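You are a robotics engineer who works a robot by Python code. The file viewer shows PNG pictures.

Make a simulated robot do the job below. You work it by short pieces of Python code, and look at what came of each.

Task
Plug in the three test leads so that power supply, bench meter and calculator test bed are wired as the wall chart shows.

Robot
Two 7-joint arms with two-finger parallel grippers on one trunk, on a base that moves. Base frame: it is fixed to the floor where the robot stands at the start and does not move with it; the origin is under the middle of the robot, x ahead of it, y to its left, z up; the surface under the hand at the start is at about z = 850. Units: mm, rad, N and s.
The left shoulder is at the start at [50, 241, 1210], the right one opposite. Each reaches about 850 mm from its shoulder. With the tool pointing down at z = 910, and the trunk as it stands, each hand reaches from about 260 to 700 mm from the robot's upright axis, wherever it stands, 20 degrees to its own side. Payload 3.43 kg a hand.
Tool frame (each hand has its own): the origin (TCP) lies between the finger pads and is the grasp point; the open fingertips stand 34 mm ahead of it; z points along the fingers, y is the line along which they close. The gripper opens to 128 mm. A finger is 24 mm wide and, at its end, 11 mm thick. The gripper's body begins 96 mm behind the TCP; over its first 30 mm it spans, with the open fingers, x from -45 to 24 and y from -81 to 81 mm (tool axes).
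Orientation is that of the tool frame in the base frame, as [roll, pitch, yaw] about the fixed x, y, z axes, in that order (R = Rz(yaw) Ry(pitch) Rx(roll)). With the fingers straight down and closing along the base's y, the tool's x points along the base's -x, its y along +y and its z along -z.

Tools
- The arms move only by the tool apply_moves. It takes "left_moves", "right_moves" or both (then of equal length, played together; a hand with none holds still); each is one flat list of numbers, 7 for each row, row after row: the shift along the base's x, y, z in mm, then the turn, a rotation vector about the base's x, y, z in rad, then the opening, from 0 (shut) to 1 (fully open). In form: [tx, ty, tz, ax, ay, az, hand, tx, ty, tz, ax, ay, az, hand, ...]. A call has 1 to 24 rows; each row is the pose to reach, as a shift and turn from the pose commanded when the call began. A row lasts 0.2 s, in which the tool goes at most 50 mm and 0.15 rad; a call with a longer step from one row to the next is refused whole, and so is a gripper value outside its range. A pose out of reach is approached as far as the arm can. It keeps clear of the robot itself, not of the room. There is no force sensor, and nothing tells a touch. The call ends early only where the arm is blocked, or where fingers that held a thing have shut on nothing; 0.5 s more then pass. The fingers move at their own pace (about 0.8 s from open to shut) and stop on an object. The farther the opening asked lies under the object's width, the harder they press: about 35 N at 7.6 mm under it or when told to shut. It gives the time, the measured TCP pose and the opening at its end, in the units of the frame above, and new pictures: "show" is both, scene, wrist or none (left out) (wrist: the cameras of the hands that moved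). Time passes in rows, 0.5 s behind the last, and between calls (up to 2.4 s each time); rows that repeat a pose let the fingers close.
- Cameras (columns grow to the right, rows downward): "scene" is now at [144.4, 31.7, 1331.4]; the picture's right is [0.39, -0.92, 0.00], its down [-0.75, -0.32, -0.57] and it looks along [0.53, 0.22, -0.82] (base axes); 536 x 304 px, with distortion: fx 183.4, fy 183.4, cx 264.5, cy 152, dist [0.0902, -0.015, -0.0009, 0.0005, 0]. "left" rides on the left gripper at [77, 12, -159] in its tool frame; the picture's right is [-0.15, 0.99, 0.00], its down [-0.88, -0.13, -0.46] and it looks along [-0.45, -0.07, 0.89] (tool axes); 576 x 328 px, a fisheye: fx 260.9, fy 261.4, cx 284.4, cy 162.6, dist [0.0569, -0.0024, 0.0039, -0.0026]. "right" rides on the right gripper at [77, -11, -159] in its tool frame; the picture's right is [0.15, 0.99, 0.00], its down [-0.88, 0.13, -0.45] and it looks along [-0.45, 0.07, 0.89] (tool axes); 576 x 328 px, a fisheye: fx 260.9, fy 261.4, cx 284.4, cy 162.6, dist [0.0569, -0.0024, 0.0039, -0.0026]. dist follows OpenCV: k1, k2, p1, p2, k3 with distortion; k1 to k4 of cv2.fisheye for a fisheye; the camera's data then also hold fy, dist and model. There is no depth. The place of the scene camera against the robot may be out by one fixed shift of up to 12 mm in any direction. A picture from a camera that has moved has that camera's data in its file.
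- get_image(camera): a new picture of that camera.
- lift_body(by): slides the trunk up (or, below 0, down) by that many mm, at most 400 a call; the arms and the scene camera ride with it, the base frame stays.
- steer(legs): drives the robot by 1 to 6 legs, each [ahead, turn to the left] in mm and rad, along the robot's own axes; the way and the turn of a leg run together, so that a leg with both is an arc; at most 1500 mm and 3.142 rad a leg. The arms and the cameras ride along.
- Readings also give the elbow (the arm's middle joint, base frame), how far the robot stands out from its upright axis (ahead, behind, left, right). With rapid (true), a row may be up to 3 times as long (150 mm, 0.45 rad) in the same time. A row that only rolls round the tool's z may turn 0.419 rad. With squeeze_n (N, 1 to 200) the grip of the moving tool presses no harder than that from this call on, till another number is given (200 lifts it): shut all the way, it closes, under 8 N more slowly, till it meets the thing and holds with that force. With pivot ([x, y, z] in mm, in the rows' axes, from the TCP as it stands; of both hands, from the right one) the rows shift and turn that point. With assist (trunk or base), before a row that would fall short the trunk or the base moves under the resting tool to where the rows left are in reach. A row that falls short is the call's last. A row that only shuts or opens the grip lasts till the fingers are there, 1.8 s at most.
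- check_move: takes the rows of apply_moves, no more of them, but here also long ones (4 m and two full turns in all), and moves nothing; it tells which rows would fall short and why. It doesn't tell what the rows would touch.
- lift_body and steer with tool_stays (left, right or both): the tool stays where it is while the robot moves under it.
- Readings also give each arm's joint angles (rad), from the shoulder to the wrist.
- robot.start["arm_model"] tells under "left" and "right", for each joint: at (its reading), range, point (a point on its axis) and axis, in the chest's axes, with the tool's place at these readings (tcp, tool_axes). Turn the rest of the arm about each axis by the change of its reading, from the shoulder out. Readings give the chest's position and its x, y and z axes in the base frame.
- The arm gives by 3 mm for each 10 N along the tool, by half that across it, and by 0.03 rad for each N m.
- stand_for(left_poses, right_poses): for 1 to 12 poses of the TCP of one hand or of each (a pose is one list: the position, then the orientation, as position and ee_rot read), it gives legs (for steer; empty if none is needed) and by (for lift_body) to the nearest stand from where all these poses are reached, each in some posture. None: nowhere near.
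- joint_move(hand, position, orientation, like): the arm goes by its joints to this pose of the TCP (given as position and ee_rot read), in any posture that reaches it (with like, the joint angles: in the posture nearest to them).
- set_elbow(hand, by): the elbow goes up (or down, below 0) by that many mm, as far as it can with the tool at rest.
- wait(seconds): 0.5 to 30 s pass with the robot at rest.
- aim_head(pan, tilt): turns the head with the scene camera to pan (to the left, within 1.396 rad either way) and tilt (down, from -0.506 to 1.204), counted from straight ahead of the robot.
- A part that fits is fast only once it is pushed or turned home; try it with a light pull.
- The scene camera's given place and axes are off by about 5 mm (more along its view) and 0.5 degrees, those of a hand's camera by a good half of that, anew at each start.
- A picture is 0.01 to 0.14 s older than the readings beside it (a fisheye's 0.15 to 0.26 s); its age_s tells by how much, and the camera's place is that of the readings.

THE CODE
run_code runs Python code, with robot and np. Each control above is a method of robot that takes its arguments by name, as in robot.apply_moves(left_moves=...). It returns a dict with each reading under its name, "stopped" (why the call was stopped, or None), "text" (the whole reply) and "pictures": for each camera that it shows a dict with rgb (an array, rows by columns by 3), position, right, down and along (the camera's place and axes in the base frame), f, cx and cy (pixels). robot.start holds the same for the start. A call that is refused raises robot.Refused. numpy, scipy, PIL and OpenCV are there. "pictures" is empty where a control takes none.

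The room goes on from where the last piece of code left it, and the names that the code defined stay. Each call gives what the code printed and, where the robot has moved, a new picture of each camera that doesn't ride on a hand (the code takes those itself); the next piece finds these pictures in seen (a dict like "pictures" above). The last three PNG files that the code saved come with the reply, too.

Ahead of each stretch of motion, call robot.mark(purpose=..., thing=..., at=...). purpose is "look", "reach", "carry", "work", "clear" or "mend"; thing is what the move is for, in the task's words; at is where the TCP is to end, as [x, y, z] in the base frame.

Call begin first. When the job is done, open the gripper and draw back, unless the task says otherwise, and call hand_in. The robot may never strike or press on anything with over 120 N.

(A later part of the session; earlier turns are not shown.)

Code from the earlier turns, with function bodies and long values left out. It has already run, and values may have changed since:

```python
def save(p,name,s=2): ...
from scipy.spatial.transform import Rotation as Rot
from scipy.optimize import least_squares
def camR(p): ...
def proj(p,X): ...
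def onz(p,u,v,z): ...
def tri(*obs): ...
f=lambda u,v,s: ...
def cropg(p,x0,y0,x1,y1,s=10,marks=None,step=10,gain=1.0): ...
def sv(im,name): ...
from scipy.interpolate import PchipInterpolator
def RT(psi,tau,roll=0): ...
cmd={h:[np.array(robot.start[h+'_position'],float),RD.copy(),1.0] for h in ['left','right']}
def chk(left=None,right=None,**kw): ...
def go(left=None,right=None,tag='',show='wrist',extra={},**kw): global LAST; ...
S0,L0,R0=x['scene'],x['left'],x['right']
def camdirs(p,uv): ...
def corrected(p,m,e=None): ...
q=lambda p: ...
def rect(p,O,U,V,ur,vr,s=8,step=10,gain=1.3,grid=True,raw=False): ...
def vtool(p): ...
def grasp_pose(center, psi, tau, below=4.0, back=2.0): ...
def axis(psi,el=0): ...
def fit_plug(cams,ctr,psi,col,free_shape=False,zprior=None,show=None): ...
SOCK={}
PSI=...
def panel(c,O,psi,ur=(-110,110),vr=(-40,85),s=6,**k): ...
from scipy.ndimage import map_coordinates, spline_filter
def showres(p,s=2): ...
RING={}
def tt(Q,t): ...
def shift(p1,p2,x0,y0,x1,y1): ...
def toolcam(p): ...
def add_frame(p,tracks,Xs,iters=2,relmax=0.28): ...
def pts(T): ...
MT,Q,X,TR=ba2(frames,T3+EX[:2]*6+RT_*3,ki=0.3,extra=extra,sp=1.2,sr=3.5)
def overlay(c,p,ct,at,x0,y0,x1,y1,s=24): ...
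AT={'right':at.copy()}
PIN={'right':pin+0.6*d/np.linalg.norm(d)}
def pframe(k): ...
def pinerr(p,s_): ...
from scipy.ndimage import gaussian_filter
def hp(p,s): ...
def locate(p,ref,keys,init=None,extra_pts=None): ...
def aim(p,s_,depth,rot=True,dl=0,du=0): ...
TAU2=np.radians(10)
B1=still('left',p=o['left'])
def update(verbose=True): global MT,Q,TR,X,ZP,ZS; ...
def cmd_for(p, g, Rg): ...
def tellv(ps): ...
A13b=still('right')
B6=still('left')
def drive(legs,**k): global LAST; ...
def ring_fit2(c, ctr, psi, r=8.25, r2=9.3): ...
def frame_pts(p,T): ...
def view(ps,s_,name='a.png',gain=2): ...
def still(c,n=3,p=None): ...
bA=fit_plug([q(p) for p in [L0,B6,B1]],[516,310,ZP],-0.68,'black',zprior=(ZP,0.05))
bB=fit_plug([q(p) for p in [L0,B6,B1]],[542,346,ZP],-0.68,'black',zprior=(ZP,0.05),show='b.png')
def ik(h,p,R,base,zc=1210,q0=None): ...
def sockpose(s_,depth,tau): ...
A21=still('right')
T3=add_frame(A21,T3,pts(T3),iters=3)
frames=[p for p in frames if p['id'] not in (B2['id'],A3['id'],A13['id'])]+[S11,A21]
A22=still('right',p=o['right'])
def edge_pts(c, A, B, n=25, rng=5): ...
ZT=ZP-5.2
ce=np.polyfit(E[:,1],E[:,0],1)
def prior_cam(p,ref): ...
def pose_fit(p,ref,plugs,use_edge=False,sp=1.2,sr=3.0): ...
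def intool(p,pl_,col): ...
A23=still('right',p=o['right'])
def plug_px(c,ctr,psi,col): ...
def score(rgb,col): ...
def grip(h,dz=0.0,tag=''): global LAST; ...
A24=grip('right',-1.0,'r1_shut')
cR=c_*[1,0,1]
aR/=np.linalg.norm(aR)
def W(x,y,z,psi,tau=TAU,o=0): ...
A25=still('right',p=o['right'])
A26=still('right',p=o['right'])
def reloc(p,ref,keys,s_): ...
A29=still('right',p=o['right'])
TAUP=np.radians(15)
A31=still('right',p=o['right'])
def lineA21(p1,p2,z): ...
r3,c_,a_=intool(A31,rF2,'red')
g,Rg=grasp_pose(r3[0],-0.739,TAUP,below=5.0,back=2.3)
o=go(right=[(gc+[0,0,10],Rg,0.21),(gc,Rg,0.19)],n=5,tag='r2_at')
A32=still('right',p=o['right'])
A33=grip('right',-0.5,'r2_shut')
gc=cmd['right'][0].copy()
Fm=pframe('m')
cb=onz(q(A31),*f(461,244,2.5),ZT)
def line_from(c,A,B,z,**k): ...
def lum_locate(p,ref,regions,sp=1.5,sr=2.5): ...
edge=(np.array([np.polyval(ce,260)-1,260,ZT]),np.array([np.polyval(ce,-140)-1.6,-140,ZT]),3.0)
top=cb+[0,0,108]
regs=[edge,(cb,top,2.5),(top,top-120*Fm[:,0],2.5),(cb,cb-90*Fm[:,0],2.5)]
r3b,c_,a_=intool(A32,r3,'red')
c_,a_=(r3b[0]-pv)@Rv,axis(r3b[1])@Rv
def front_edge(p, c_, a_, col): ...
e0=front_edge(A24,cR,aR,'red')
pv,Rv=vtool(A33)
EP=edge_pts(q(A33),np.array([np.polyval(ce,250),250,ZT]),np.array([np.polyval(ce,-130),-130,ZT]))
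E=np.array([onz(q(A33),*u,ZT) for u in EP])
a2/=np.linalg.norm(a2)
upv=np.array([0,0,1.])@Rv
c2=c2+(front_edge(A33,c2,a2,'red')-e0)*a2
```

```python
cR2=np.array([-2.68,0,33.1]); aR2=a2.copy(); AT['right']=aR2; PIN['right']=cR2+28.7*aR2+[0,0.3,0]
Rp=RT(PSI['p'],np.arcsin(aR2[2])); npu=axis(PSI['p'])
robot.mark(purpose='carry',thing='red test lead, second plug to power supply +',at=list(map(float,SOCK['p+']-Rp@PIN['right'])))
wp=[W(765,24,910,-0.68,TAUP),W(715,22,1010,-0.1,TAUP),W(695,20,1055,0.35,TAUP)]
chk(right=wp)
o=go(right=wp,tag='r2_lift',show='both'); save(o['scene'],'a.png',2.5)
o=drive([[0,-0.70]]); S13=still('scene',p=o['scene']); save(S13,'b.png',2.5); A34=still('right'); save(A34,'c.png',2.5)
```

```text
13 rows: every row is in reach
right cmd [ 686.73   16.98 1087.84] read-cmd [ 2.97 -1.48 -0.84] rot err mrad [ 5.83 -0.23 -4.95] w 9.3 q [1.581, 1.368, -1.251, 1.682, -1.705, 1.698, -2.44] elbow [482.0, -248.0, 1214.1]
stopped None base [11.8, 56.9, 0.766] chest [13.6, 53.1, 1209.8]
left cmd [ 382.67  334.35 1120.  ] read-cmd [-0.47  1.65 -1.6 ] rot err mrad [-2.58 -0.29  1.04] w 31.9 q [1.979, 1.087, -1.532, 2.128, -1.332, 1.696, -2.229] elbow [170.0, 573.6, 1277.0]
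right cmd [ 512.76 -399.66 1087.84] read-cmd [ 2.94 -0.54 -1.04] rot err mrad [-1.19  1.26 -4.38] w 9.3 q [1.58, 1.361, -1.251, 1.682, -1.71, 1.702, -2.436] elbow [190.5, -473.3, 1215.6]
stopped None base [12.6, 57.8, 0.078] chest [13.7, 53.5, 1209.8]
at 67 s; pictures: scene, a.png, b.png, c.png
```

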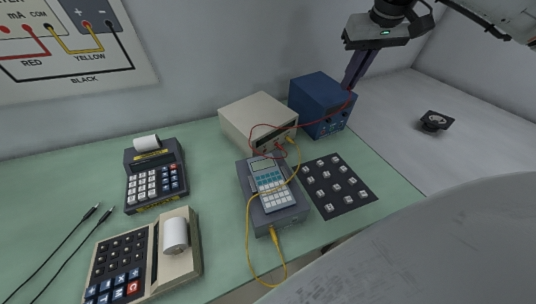

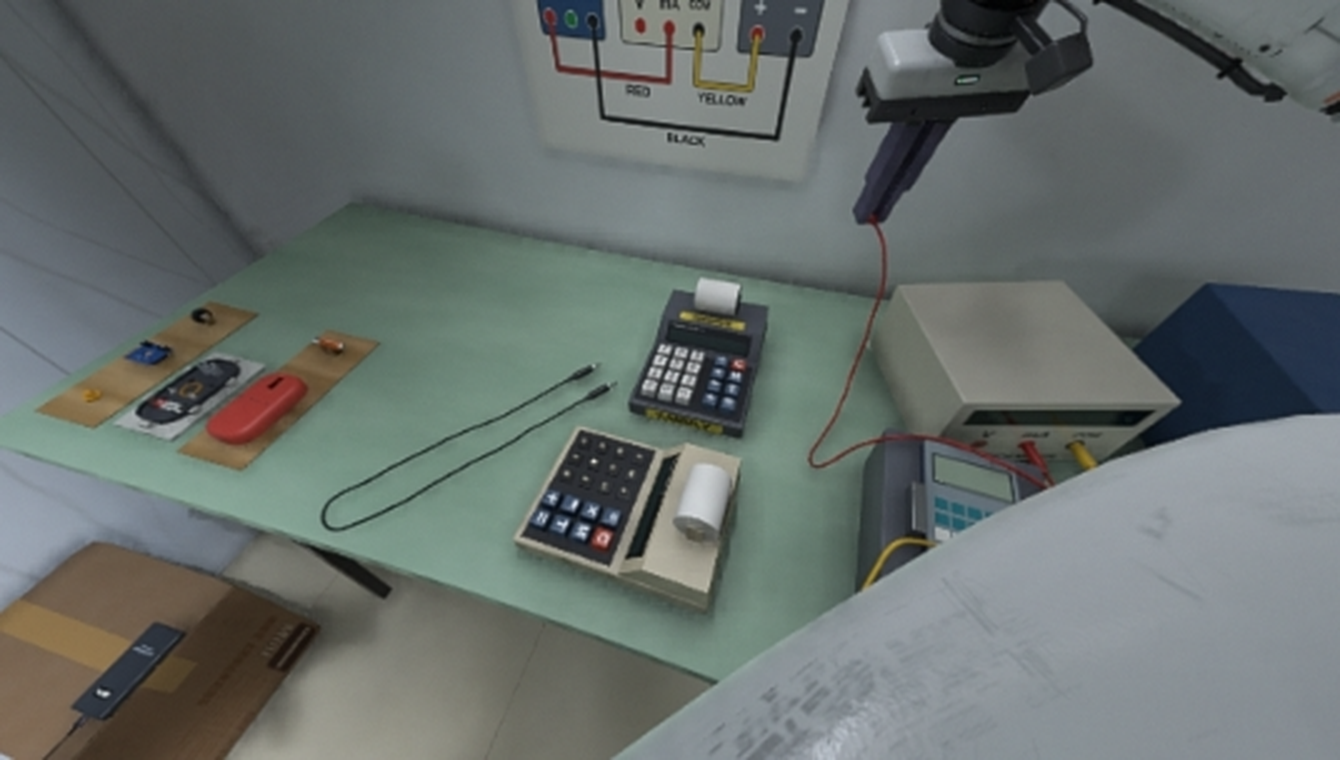

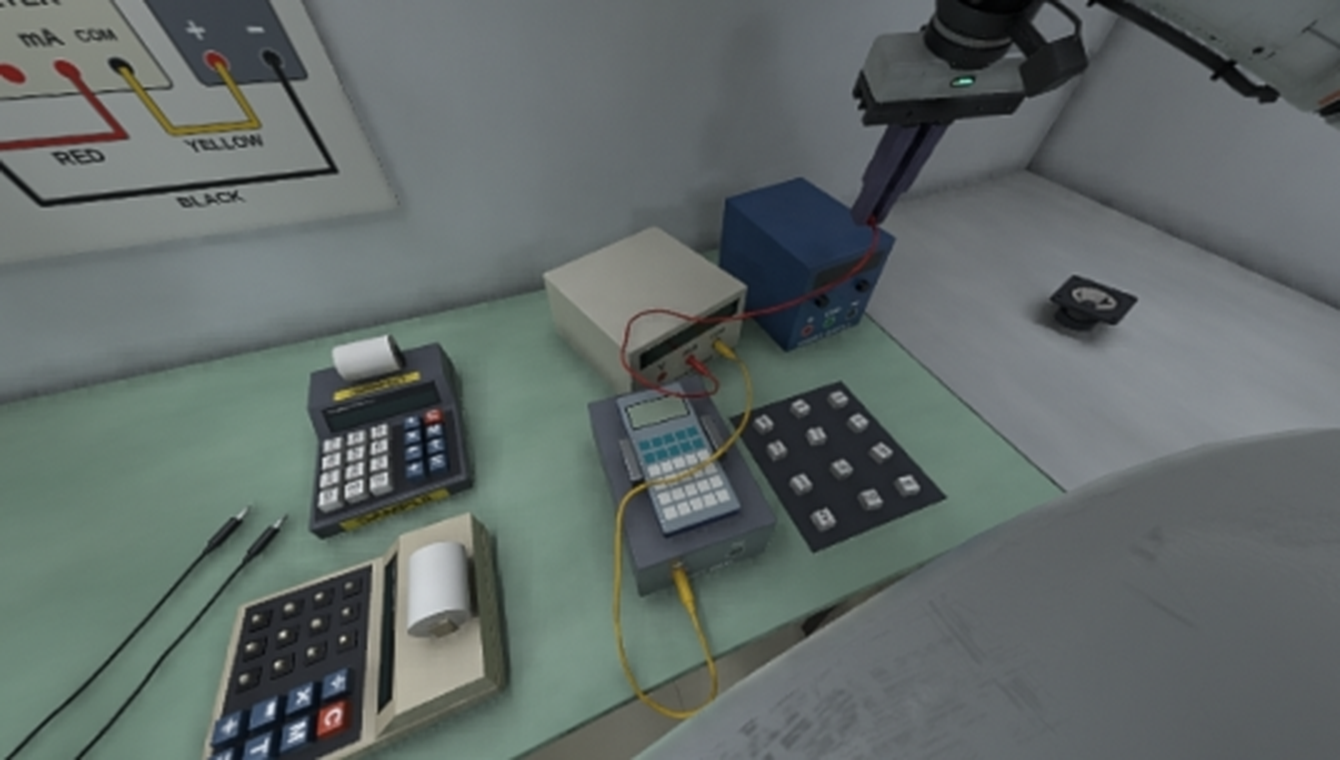

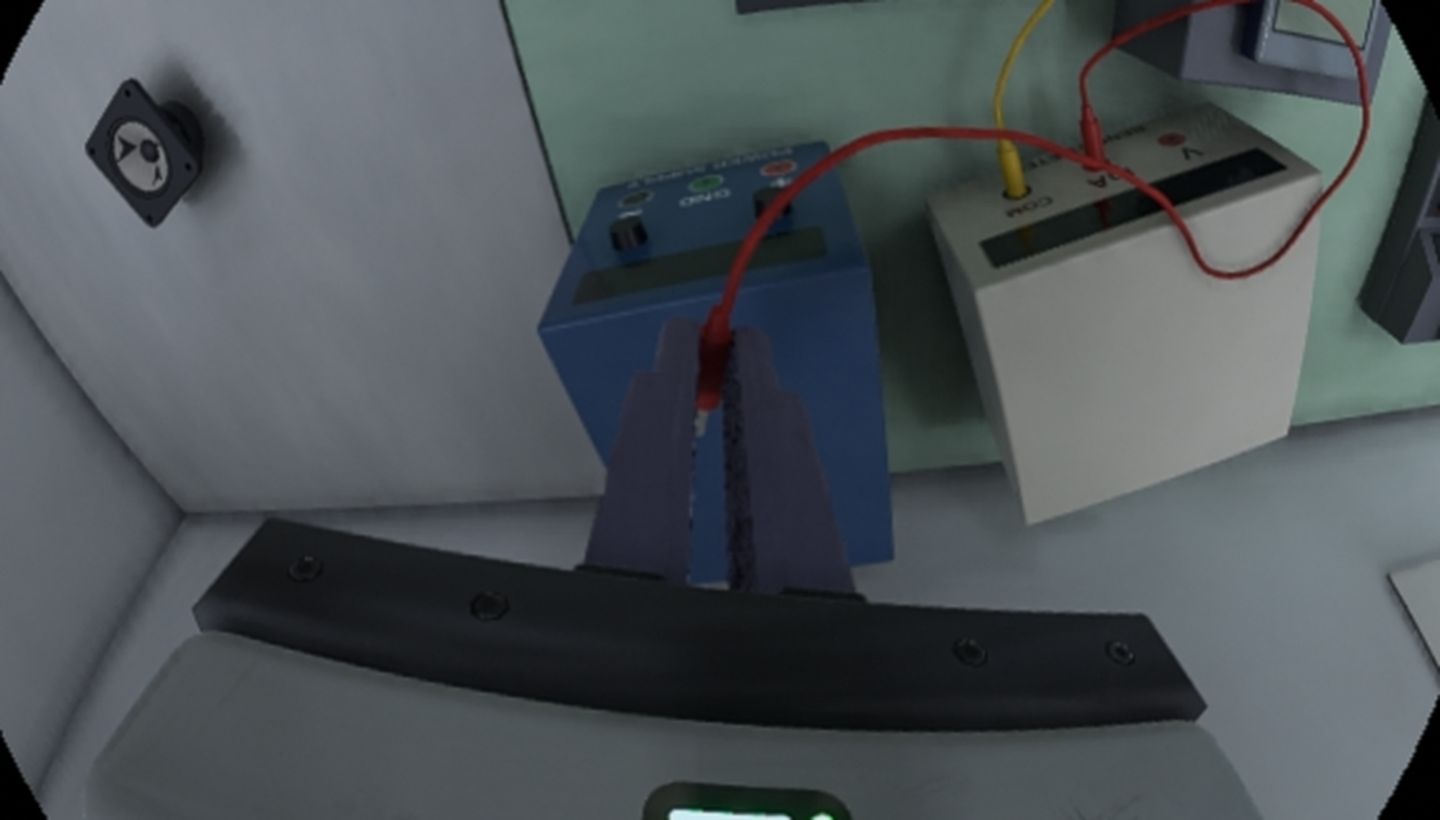

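```python
def path_rows(h,wps,n=None,v=38,w=0.11,ease=True,tail=False):
    p0,R_0,o0=cmd[h]
    P=[p0]+[np.array(x[0],float) for x in wps]; Rs=[R_0]+[x[1] for x in wps]; O=[o0]+[x[2] for x in wps]
    rv=[Rot.from_matrix(R@R_0.T).as_rotvec() for R in Rs]
    seg=[max(np.linalg.norm(P[i+1]-P[i])/v,Rot.from_matrix(Rs[i+1]@Rs[i].T).magnitude()/w,1e-3) for i in range(len(wps))]
    s=np.r_[0,np.cumsum(seg)]
    if n is None: n=max(3,int(np.ceil(s[-1]+(3.4 if tail else 1.3))))
    sp=np.ones(n)
    if tail and n>=6: sp[0]=0.5; sp[-4:]=[0.7,0.3,0.03,0.002]
    elif tail and n>=3: sp[-2:]=[0.08,0.003]
    elif n>=4: sp[0]=0.5; sp[-2:]=[0.85,0.35]
    t=np.cumsum(sp)/sp.sum()*s[-1]
    I=PchipInterpolator(s,np.c_[np.array(P)-p0,np.array(rv),O])
    rows=I(np.minimum(t,s[-1])); rows[:,6]=np.clip(rows[:,6],0,1); return rows
add_frame(A34,T3,pts(T3),iters=3); tellv([A34]); print('edge',front_edge(A34,cR2,aR2,'red'))
Fp=pframe('p'); tp,Rn=aim(A34,'p+',-6)
wp=[(tp+Fp@[-13,-25,135],Rot.from_euler('z',-0.12).as_matrix()@Rn,0),(tp+Fp@[-11,-20,45],Rn,0),(tp+Fp@[-5,-4,6],Rn,0),(tp,Rn,0)]
chk(right=wp+[(tp+28*npu,Rn,0)])
o=go(right=wp,tail=True,tag='r2_pre',show='both'); A35=still('right',p=o['right'])
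reloc(A35,A13b,['p'],'p+'); view([A35],'p+'); save(A35,'b.png',2.5); save(still('scene'),'c.png',2.5)
```

```text
still matches 31
still [ 514.17 -400.27 1086.03] -cmd [ 1.41 -0.61 -1.81] -read [-1.53 -0.07 -0.77] rot-cmd [ 0.49 -1.23 -5.49]
edge 14.125
still pin (in, left, up) [ 21.43 -38.79 170.17] axis yaw/pitch mrad [-373.35   -3.02]
9 rows: every row is in reach
right cmd [ 481.52 -376.78  917.55] read-cmd [ 1.28 -1.42 -1.65] rot err mrad [-1.27  3.7  -9.29] w 9.3 q [1.246, 1.501, -1.44, 1.852, -1.759, 1.152, -2.702] elbow [147.1, -483.4, 1198.9]
stopped None base [12.6, 57.8, 0.078] chest [13.6, 53.1, 1209.8]
r2_pre matches 29
r2_pre pin (in, left, up) [-5.48  0.16  1.42] axis yaw/pitch mrad [-16.76  -2.29]
locate r2_pre [-0.71 -0.32  0.37  0.57 -1.32 -2.76] n 1317 rel 0.56
r2_pre pin (in, left, up) [-5.97 -0.48  2.  ] axis yaw/pitch mrad [-19.52  -0.95]
at 69 s; pictures: scene, a.png, b.png, c.png
```

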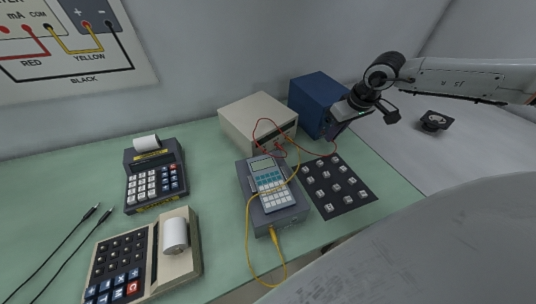

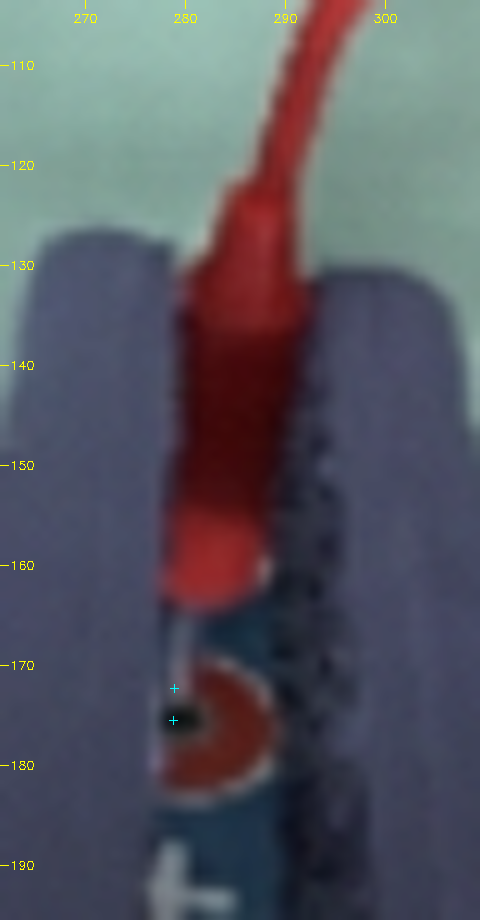

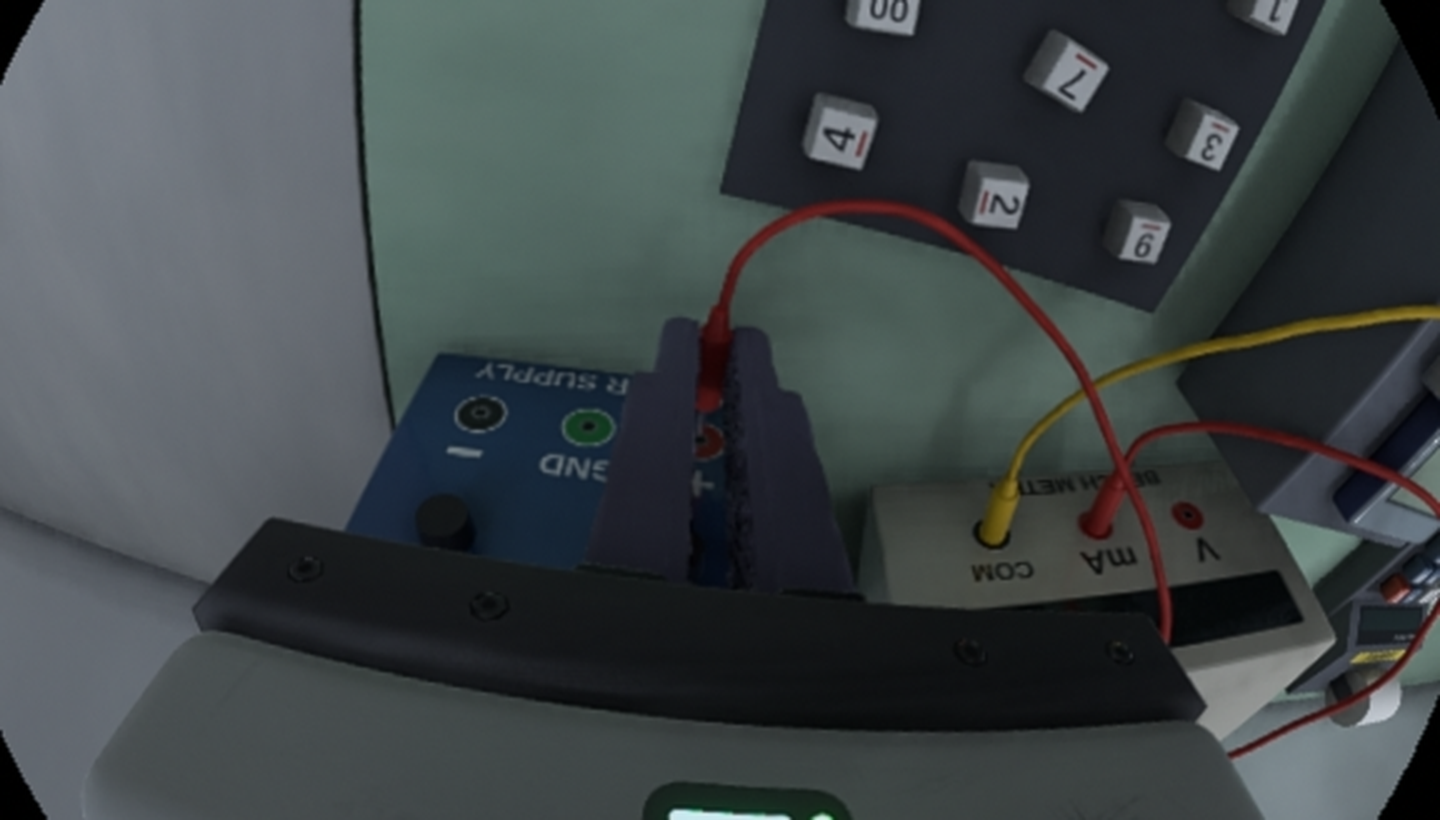

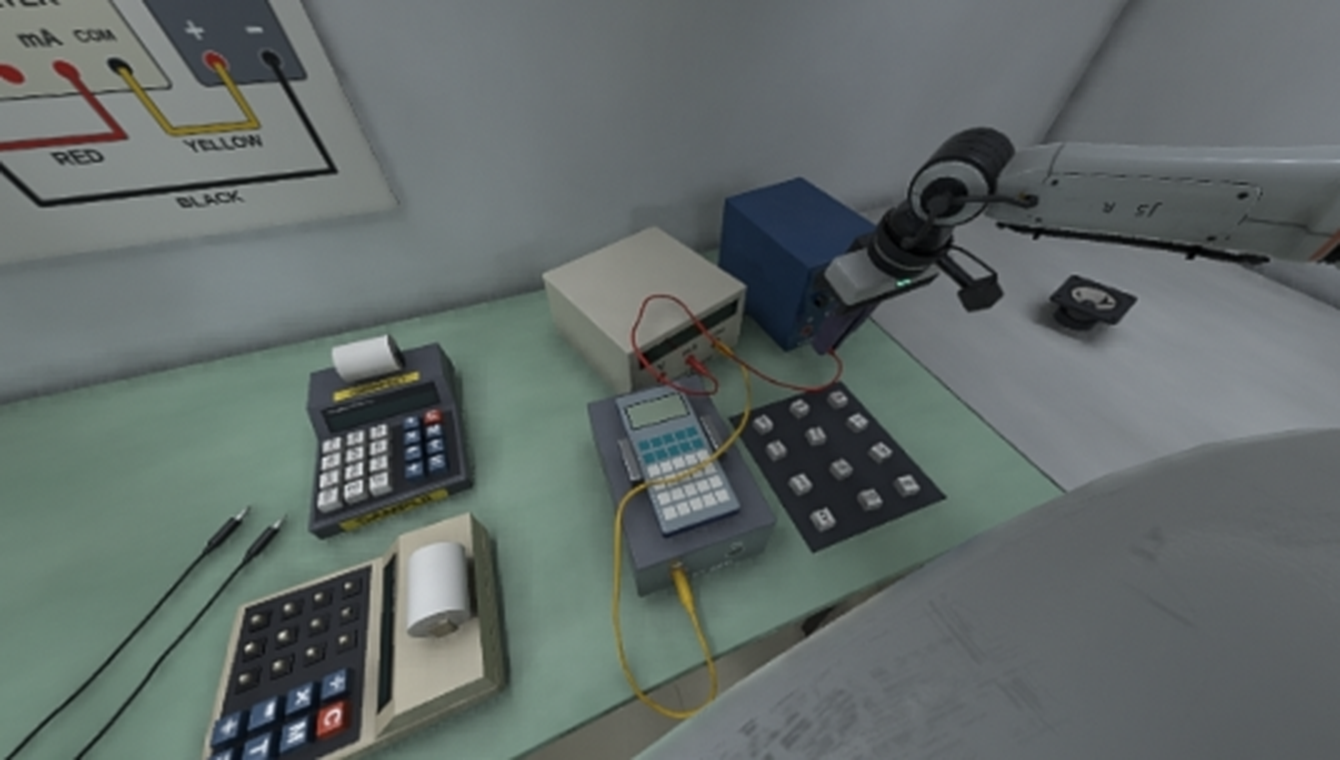

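```python
def ring_pose(p,names,keep,psi,wr=0.12):
    T=add_frame(p,T3,pts(T3)); XP,UP=frame_pts(p,T); m=keep(XP); c=q(p)
    XR=np.array([SOCK[k] for k in names]); UR=np.array([ring_fit2(c,SOCK[k],psi) for k in names])
    def res(e):
        cc=corrected(c,np.zeros(6),e); return np.r_[(proj(cc,XR)-UR).ravel()/wr,(proj(cc,XP[m])-UP[m]).ravel()/0.3,e/[3,3,3,6,6,6]]
    s=least_squares(res,np.zeros(6),loss='soft_l1'); Q[p['id']]=corrected(c,np.zeros(6),s.x)
    print('ring_pose',s.x,m.sum(),'ring res',(proj(q(p),XR)-UR).ravel(),'others rms',np.sqrt(((proj(q(p),XP[m])-UP[m])**2).mean()),'excluded mean',(proj(q(p),XP[~m])-UP[~m]).mean(0) if (~m).any() else None); return UR
keepP=lambda X_:(X_[:,1]<-330)|((X_[:,0]<470)&(X_[:,1]<-195))
print(ring_pose(A35,['p+','pG','p-'],keepP,PSI['p'])); pinerr(A35,'p+'); tellv([A35])
ring_pose(A35,['pG','p-'],lambda X_:X_[:,0]>0,PSI['p']); pinerr(A35,'p+')
ring_pose(A35,['pG','p-'],keepP,PSI['p']); pinerr(A35,'p+'); print(proj(q(A35),SOCK['p+']))
sv(np.hstack([panel(q(p),SOCK['pG'],PSI['p'],(-72,72),(-40,50),s=6,gain=1.8) for p in [A13b,A35]]),'a.png')
```

```text
r2_pre matches 29
ring_pose [-0.86 -0.13 -0.16  0.86 -3.37 -1.67] 28 ring res [ 1.07  0.48 -0.58 -0.1  -0.59 -0.28] others rms 0.5184816159431589 excluded mean [-0.07 -0.17]
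[[277.32 174.98]
 [234.67 170.3 ]
 [191.83 164.97]]
r2_pre pin (in, left, up) [-5.77 -0.07  1.8 ] axis yaw/pitch mrad [-18.42   1.1 ]
r2_pre [ 483.03 -376.88  917.5 ] -cmd [ 1.51 -0.11 -0.06] -read [0.23 1.32 1.6 ] rot-cmd [ -5.47  -2.47 -14.52]
r2_pre matches 29
ring_pose [-0.61 -0.1   0.13  0.24 -1.6  -2.08] 29 ring res [-0.43 -0.04 -0.43 -0.22] others rms 0.5365775500614091 excluded mean None
r2_pre pin (in, left, up) [-5.82 -0.21  1.8 ] axis yaw/pitch mrad [-18.83  -0.68]
r2_pre matches 29
ring_pose [-0.73 -0.11  0.08  0.39 -2.16 -2.27] 28 ring res [-0.4  -0.04 -0.39 -0.21] others rms 0.5510585508678957 excluded mean [ 0.07 -0.12]
r2_pre pin (in, left, up) [-5.85 -0.23  1.84] axis yaw/pitch mrad [-19.03  -0.12]
[[278.56 175.52]]
at 69 s; pictures: a.png
```

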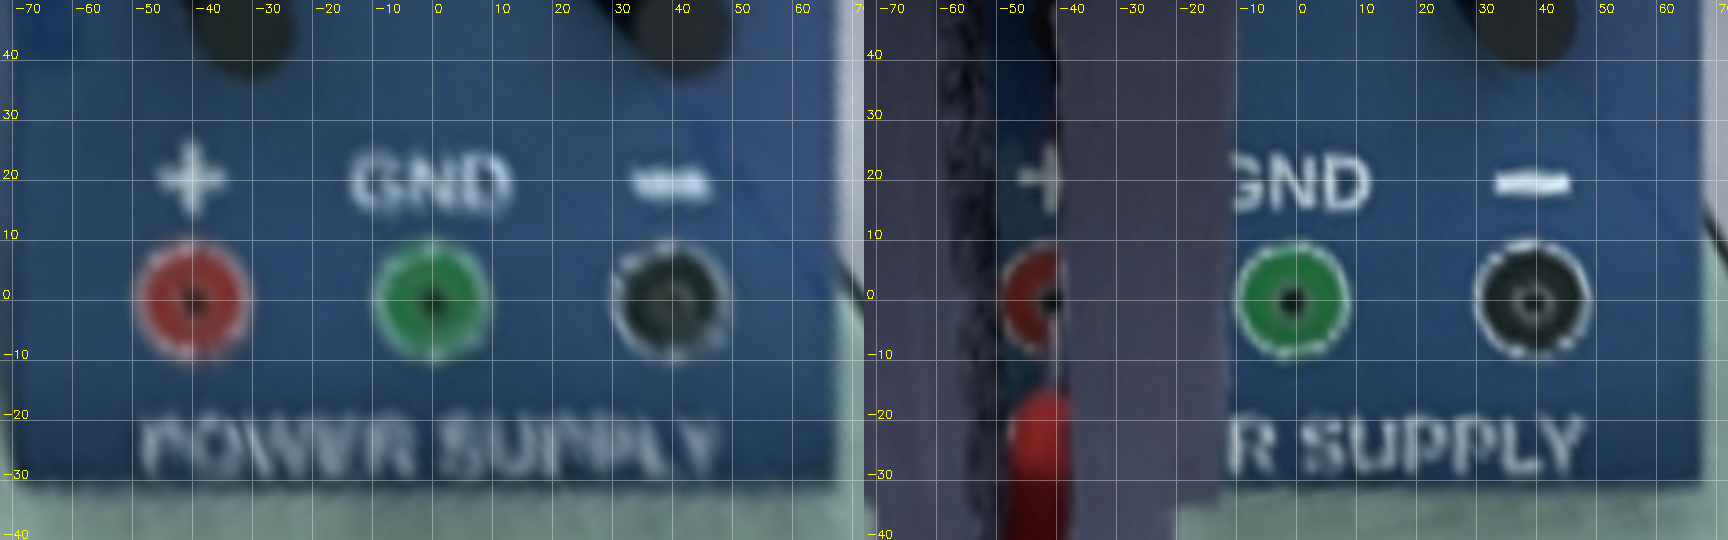

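```python
T3=add_frame(A35,T3,pts(T3)); T3=add_frame(A29,T3,pts(T3))
frames=frames+[A35]
for k,u in [('pG',(234.67,170.3)),('p-',(191.83,164.97)),('p+',(279.4,175.6))]: RING[k+'2'].append((A35['id'],*u))
update(verbose=False)
for k in ['p+','pG','p-']: SOCK[k],e=tri(*[(Q[k_[0]],k_[1],k_[2]) for k_ in RING[k+'2']]); print(k,SOCK[k],e,proj(q(A35),SOCK[k]))
for k in ['t+','t-']: SOCK[k]=tt(Q,RING[k][:3])
SOCK['t0']=(SOCK['t+']+SOCK['t-'])/2
print([round(float(np.arctan2(b_[0]-a_[0],a_[1]-b_[1])),4) for a_,b_ in [[onz(Q[RING[k][i][0]],*RING[k][i][1:],885) for k in ['p+2','p-2']] for i in range(5)]])
pinerr(A35,'p+'); tellv([A35]); sv(showres(A35,2.5),'a.png')
```

```text
r2_pre matches 29
r1_pull matches 63
right cam in tool [  78.24  -11.06 -159.24] -> [  78.82  -11.06 -157.54    0.81] res [-0.14  1.06 -0.32  0.2   0.02 -0.02  0.45 -1.27  0.23 -0.    0.68]
left cam in tool [  74.81   10.2  -159.24] -> [  74.52   10.17 -157.33    0.51] res [-0.2  -0.14 -0.42  0.47  0.19  0.22  0.37 -0.56 -0.11 -0.01  0.76]
ZP 857.0279749228415 ZS 884.7566713413271 psi m 0.2635208379527697 [np.float64(1.245921590821581), np.float64(-0.9139197331003857), np.float64(0.2924059806613286)]
p+ [ 528.76 -375.51  884.71] [0.1, 0.1, 0.1, 0.1, 0.2] [[279.23 175.7 ]]
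pG [ 530.52 -415.33  884.8 ] [0.0, 0.0, 0.1, 0.0, 0.1] [[234.68 170.39]]
p- [ 532.26 -455.06  884.74] [0.0, 0.1, 0.1, 0.1, 0.1] [[191.74 164.94]]
[0.0432, 0.0424, 0.0465, 0.0436, 0.0463]
r2_pre pin (in, left, up) [-5.59 -0.78  1.46] axis yaw/pitch mrad [-15.44  -2.29]
r2_pre [ 483.32 -377.9   917.49] -cmd [ 1.8  -1.12 -0.06] -read [0.52 0.3  1.59] rot-cmd [ -2.32   1.02 -11.53]
at 69 s; pictures: a.png
```

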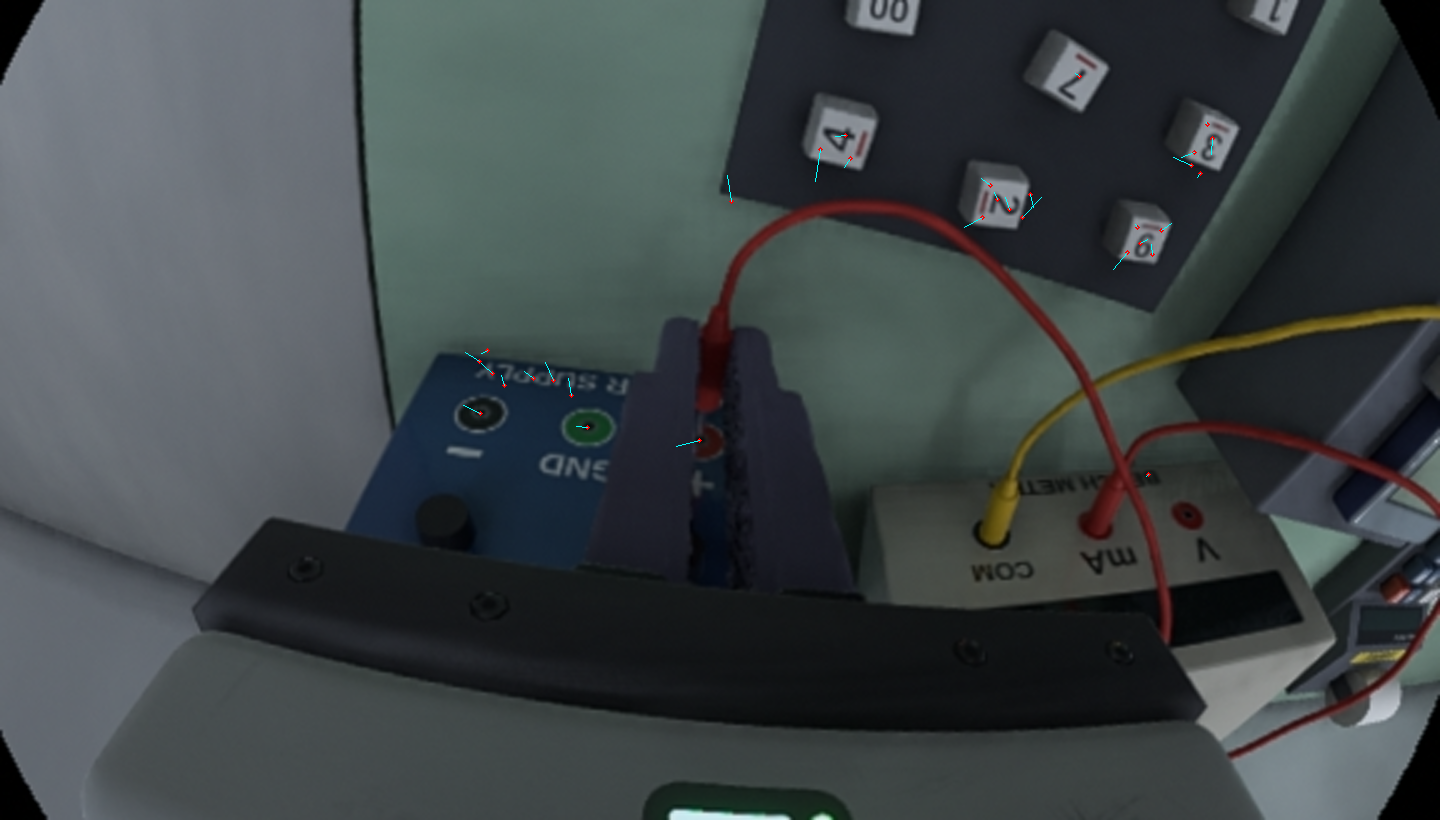

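```python
PSI['p']=0.0445; npu=axis(PSI['p']); Fp=pframe('p')
tp1,Rn=aim(A35,'p+',-2.8,du=-0.1); tp2,_=aim(A35,'p+',3.5,du=-0.1)
robot.mark(purpose='work',thing='red test lead, second plug into power supply +',at=list(map(float,tp2+11*npu)))
o=go(right=[(tp1,Rn,0),(tp2,Rn,0)],n=5,tail=True,tag='r2_in4'); A36=still('right',p=o['right'])
reloc(A36,A35,['p'],'p+'); view([A35,A36],'p+')
```

```text
r2_pre pin (in, left, up) [-5.59 -0.78  1.46] axis yaw/pitch mrad [-16.36  -2.29]
r2_pre pin (in, left, up) [-5.59 -0.78  1.46] axis yaw/pitch mrad [-16.36  -2.29]
right cmd [ 490.53 -376.25  915.91] read-cmd [ 1.27 -0.25 -2.41] rot err mrad [ -3.97  -1.17 -11.45] w 9.3 q [1.243, 1.477, -1.438, 1.822, -1.763, 1.147, -2.723] elbow [156.9, -484.9, 1198.4]
stopped None base [12.6, 57.7, 0.078] chest [13.4, 53.1, 1209.8]
r2_in4 matches 30
r2_in4 pin (in, left, up) [ 2.84  0.75 -0.48] axis yaw/pitch mrad [-0.35  3.78]
locate r2_in4 [-0.6  -0.68 -0.04  2.3  -2.09 -1.21] n 3149 rel 0.20
r2_in4 pin (in, left, up) [ 2.58  0.26 -0.15] axis yaw/pitch mrad [-1.57  5.98]
at 70 s; pictures: scene, a.png
```

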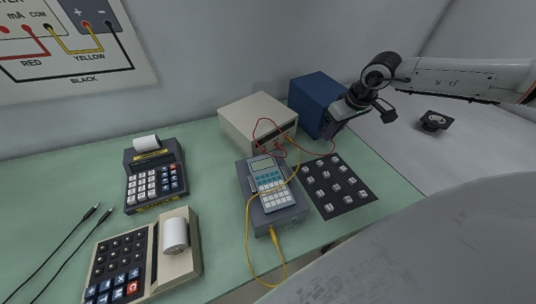

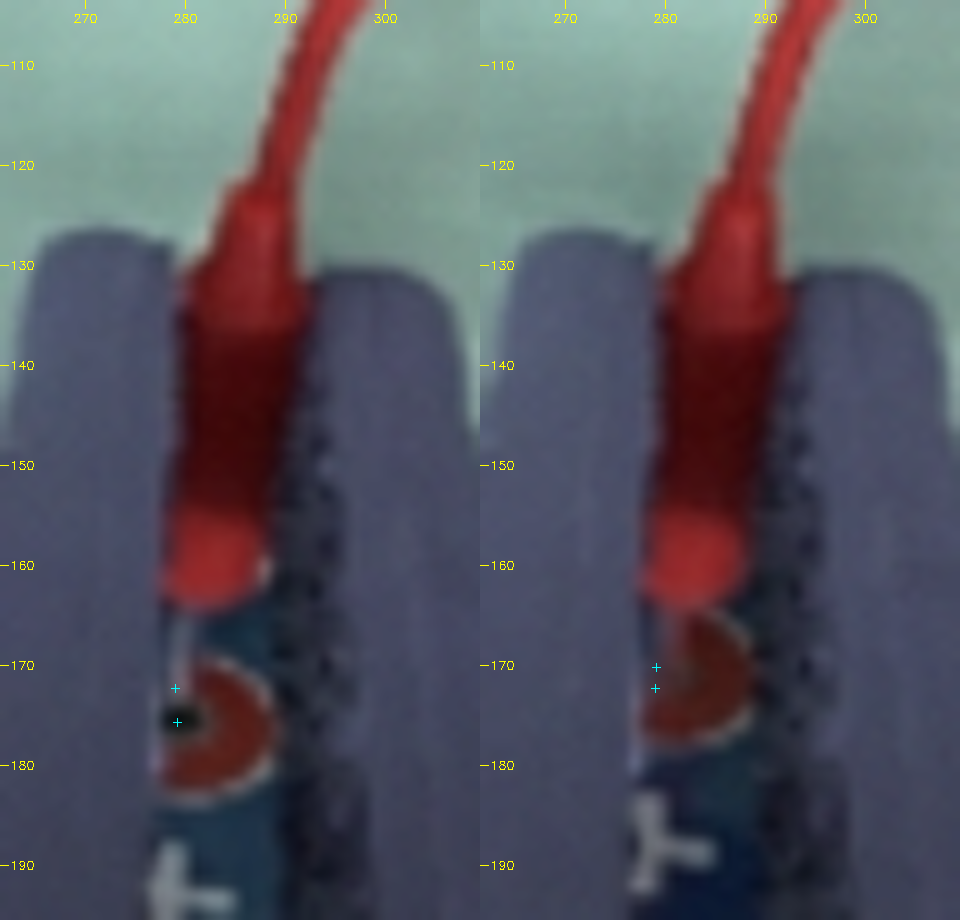

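```python
o=go(right=[(cmd['right'][0]+17.3*npu,Rn,0)],n=6,tail=True,tag='r2_home'); A37=still('right',p=o['right'])
reloc(A37,A35,['p'],'p+'); view([A35,A36,A37],'p+',gain=2.4); save(A37,'b.png',2.5); print(front_edge(A36,cR2,aR2,'red'))
```

```text
right cmd [ 507.81 -375.48  915.91] read-cmd [-2.81 -1.72 -0.71] rot err mrad [-1.72 10.96 -5.65] w 9.3 q [1.25, 1.428, -1.426, 1.759, -1.747, 1.173, -2.751] elbow [168.0, -482.5, 1194.1]
stopped None base [12.5, 57.7, 0.078] chest [12.3, 53.3, 1210.2]
r2_home matches 35
r2_home pin (in, left, up) [15.62  0.94 -1.2 ] axis yaw/pitch mrad [  5.21 -18.53]
locate r2_home [ -2.46  -1.52  -0.9    7.05 -11.68  -2.28] n 3136 rel 0.27
r2_home pin (in, left, up) [15.08  0.25 -0.17] axis yaw/pitch mrad [ 3.01 -6.53]
13.275
at 72 s; pictures: scene, a.png, b.png
```

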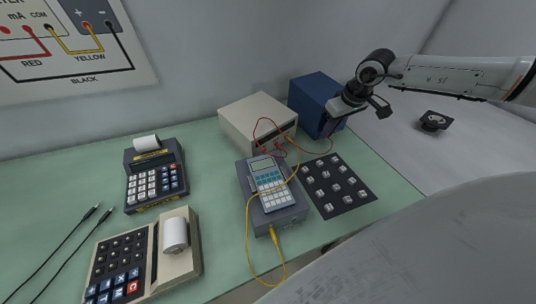

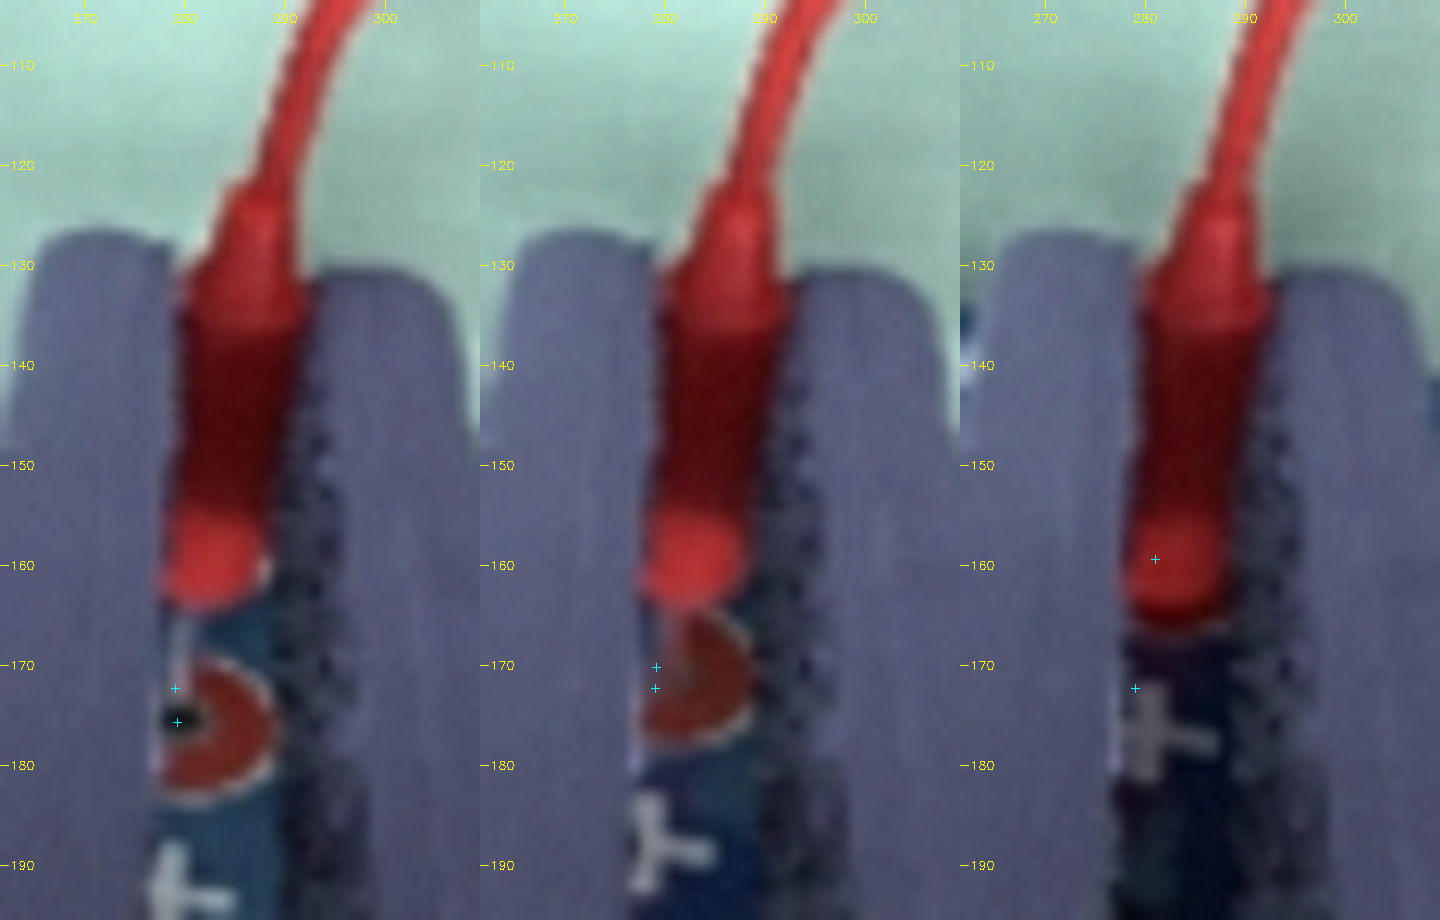

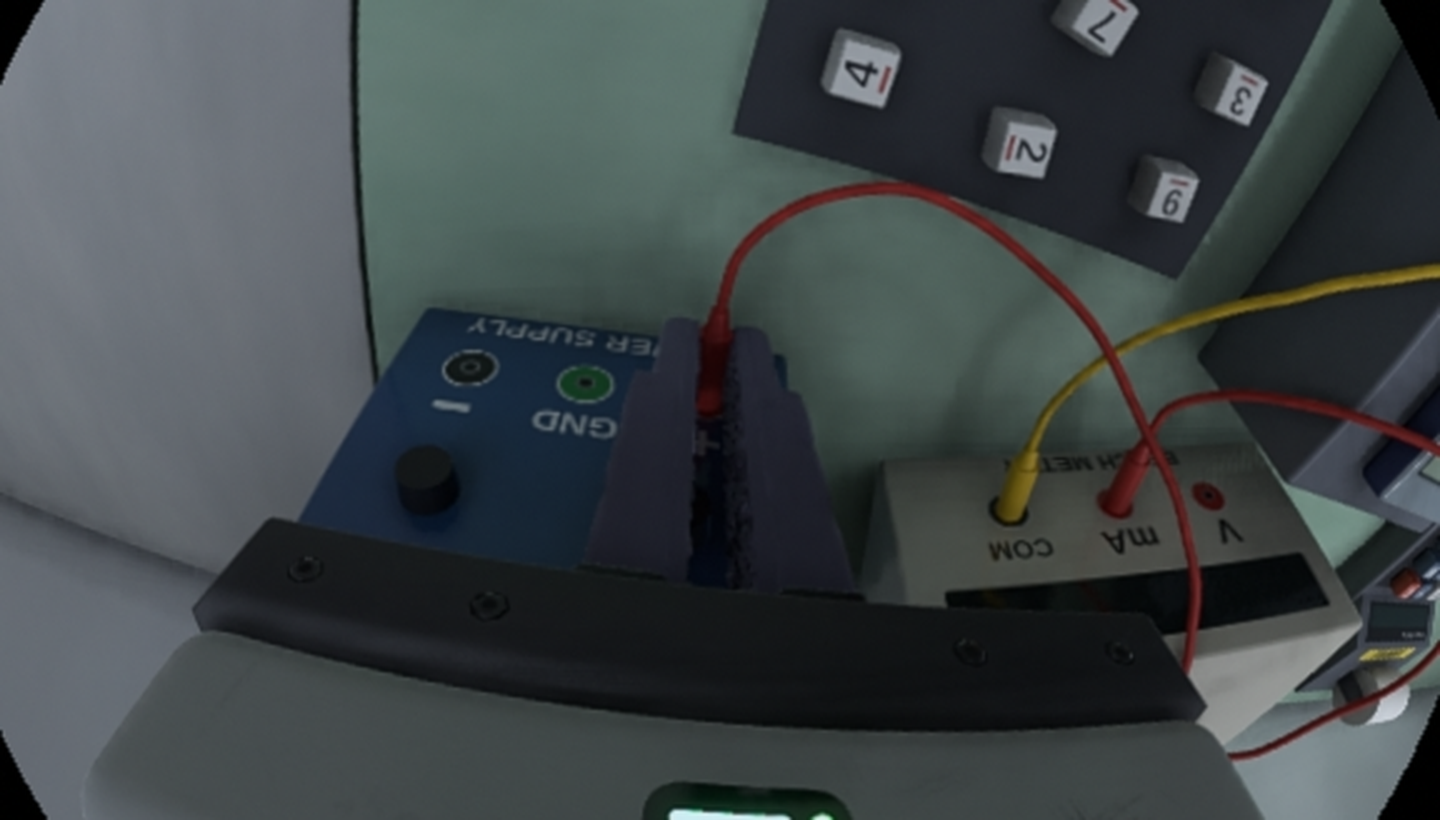

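```python
o=go(right=[(cmd['right'][0]-7.9*npu,Rn,0)],n=3,tail=True,tag='r2_pull'); A38=still('right',p=o['right'])
locate(A38,A37,['p','m']); pinerr(A38,'p+'); print('panel shift',shift(A37,A38,210,140,244,180))
bA=fit_plug([q(p) for p in [L0,B6,B1]],*bA,'black',zprior=(ZP,0.05)); bB=fit_plug([q(p) for p in [L0,B6,B1]],*bB,'black',zprior=(ZP,0.05))
for psi in [-0.67,-0.58,-0.5,-0.42]:
    g,Rg=grasp_pose(bB[0],psi,TAU2,back=2); print(psi); chk(left=[(g+[0,0,50],Rg,0.26),(g,Rg,0.26)])
```

```text
right cmd [ 499.92 -375.83  915.91] read-cmd [ 3.18 -2.17 -3.51] rot err mrad [-2.84 -4.13 -4.19] w 9.3 q [1.241, 1.449, -1.428, 1.785, -1.761, 1.148, -2.737] elbow [164.6, -481.0, 1194.2]
stopped None base [12.8, 57.7, 0.078] chest [13.9, 53.4, 1209.9]
locate r2_pull [-0.32 -0.2  -0.65 -0.09  4.97  1.8 ] n 7917 rel 0.21
r2_pull pin (in, left, up) [15.02  0.29 -0.09] axis yaw/pitch mrad [4.28 9.25]
panel shift (array([-0.06,  0.28], dtype=float32), 0.9837540357237209)
plug [517.18 308.93 857.03] psi -0.6732 [0.62] rms 0.75
plug [544.34 343.57 857.  ] psi -0.6716 [0.61] rms 0.81
-0.67
9 rows: left hand would fall short: row 5, 6, 7, 8, 9 (row 5: joint 7 at its end (1 is at the shoulder); short by 24.0 mm and 0.052 rad; another posture of the arm reaches the last pose; with assist the robot looks for a place from which the rows are in reach)
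-0.58
9 rows: left hand would fall short: row 6, 7, 8, 9 (row 6: joint 7 at its end (1 is at the shoulder); short by 30.0 mm and 0.035 rad; another posture of the arm reaches the last pose; with assist the robot looks for a place from which the rows are in reach)
-0.5
9 rows: every row is in reach
-0.42
9 rows: every row is in reach
at 72 s; pictures: scene
```

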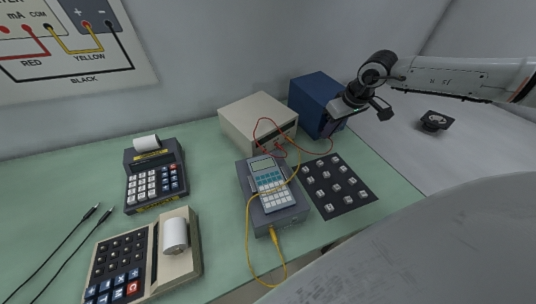

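```python
g,Rg=grasp_pose(bB[0],-0.48,TAU2,below=4.4,back=2.0); gcl=g-[-1,1,0.8]
p0=cmd['right'][0].copy()
wr=[(p0-14*npu+[0,0,36],Rn,0.2),(p0-32*npu+[0,5,130],Rn,0.22),W(495,-280,1080,-0.55,TAUP,0.24),W(540,-90,1085,-1.3,TAUP,0.26)]
wl=[(gcl+[-25,0,110],RT(-0.4,TAU2),0.26),(gcl+[-4,2,28],Rg,0.26)]
chk(left=wl,right=wr,tail=True,w=0.13)
robot.mark(purpose='clear',thing='red test lead, second plug',at=list(map(float,wr[-1][0])))
o=go(right=[(p0,Rn,0.19)],n=1,tag='r2_open'); A39=still('right',p=o['right'])
robot.mark(purpose='reach',thing='black test lead, first plug',at=list(map(float,gcl)))
o=go(left=wl,right=wr,tail=True,w=0.13,tag='b1_near',show='both'); B16=still('left',p=o['left']); A40=still('right',p=o['right'])
save(B16,'a.png',2.5); save(still('scene'),'b.png',2.5); sv(np.hstack([cropg(p,262,104,310,196,10,gain=2) for p in [A38,A39]]),'c.png')
```

```text
18 rows: every row is in reach
right cmd [ 499.92 -375.83  915.91] read-cmd [ 2.18 -1.97 -2.41] rot err mrad [-0.1   2.03 -6.34] w 24.3 q [1.241, 1.447, -1.426, 1.785, -1.754, 1.154, -2.74] elbow [164.2, -483.1, 1194.0]
stopped None base [12.5, 57.8, 0.078] chest [13.6, 53.5, 1209.9]
Traceback (most recent call last):
  File "code79", line 10, in <module>
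    o=go(left=wl,right=wr,tail=True,w=0.13,tag='b1_near',show='both'); B16=still('left',p=o['left']); A40=still('right',p=o['right'])
  File "code7", line 46, in go
    r=robot.apply_moves(show=show,**extra,**{h+'_moves':[float(x) for x in rows[h].ravel()] for h in rows})
Refused: row 7 steps farther than a row can; nothing moved
at 73 s; pictures: scene
```

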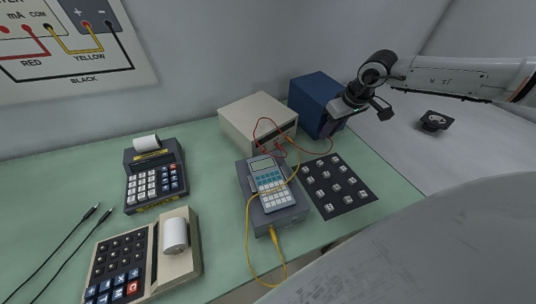

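```python
def steps_ok(rows):
    r_=np.r_[np.zeros((1,7)),rows]; R=Rot.from_rotvec(r_[:,3:6])
    return np.linalg.norm(np.diff(r_[:,:3],axis=0),axis=1).max()<49 and (R[1:]*R[:-1].inv()).magnitude().max()<0.147
def mk(left=None,right=None,n=None,**kw):
    W_={h:x for h,x in (('left',left),('right',right)) if x is not None}
    if n is None: n=max(len(path_rows(h,x,**kw)) for h,x in W_.items())
    while True:
        rows={h:path_rows(h,x,n=n,**kw) for h,x in W_.items()}
        if all(steps_ok(r_) for r_ in rows.values()) or n>=24: return W_,rows
        n+=1
o=go(left=wl,right=wr,tail=True,w=0.13,tag='b1_near',show='both'); B16=still('left',p=o['left']); A40=still('right',p=o['right'])
save(B16,'a.png',2.5); save(still('scene'),'b.png',2.5); sv(np.hstack([cropg(p,262,104,310,196,10,gain=2) for p in [A38,A39]]),'c.png')
add_frame(B16,T3,pts(T3),iters=3); tellv([B16]); b2,c_,a_=intool(B16,bB,'black')
```

```text
left cmd [534.33 348.22 915.37] read-cmd [-0.73  0.08 -1.47] rot err mrad [-2.07 -0.58 -0.87] w 31.9 q [1.524, 0.831, -1.705, 1.553, -1.628, 1.229, -2.967] elbow [249.7, 528.3, 1196.2]
right cmd [ 537.65  -81.52 1117.84] read-cmd [ 3.15 -1.58 -1.44] rot err mrad [ 0.36  1.7  -5.  ] w 33.2 q [1.993, 0.428, -1.778, 1.419, -1.379, 1.787, -0.822] elbow [358.2, -272.2, 1325.4]
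stopped None base [12.6, 57.8, 0.078] chest [13.9, 53.8, 1210.6]
b1_near matches 20
b1_near [532.87 347.69 916.74] -cmd [-1.46 -0.53  1.37] -read [-0.73 -0.61  2.84] rot-cmd [-5.58  0.45 -2.73]
plug [544.57 344.15 857.03] psi -0.6702 [0.5] rms 0.62
plug in tool [-1.32  2.6  60.88] [-966.94 -186.37  173.69] corner z [np.float64(24.22), np.float64(24.05)]
at 77 s; pictures: scene, a.png, b.png, c.png
```

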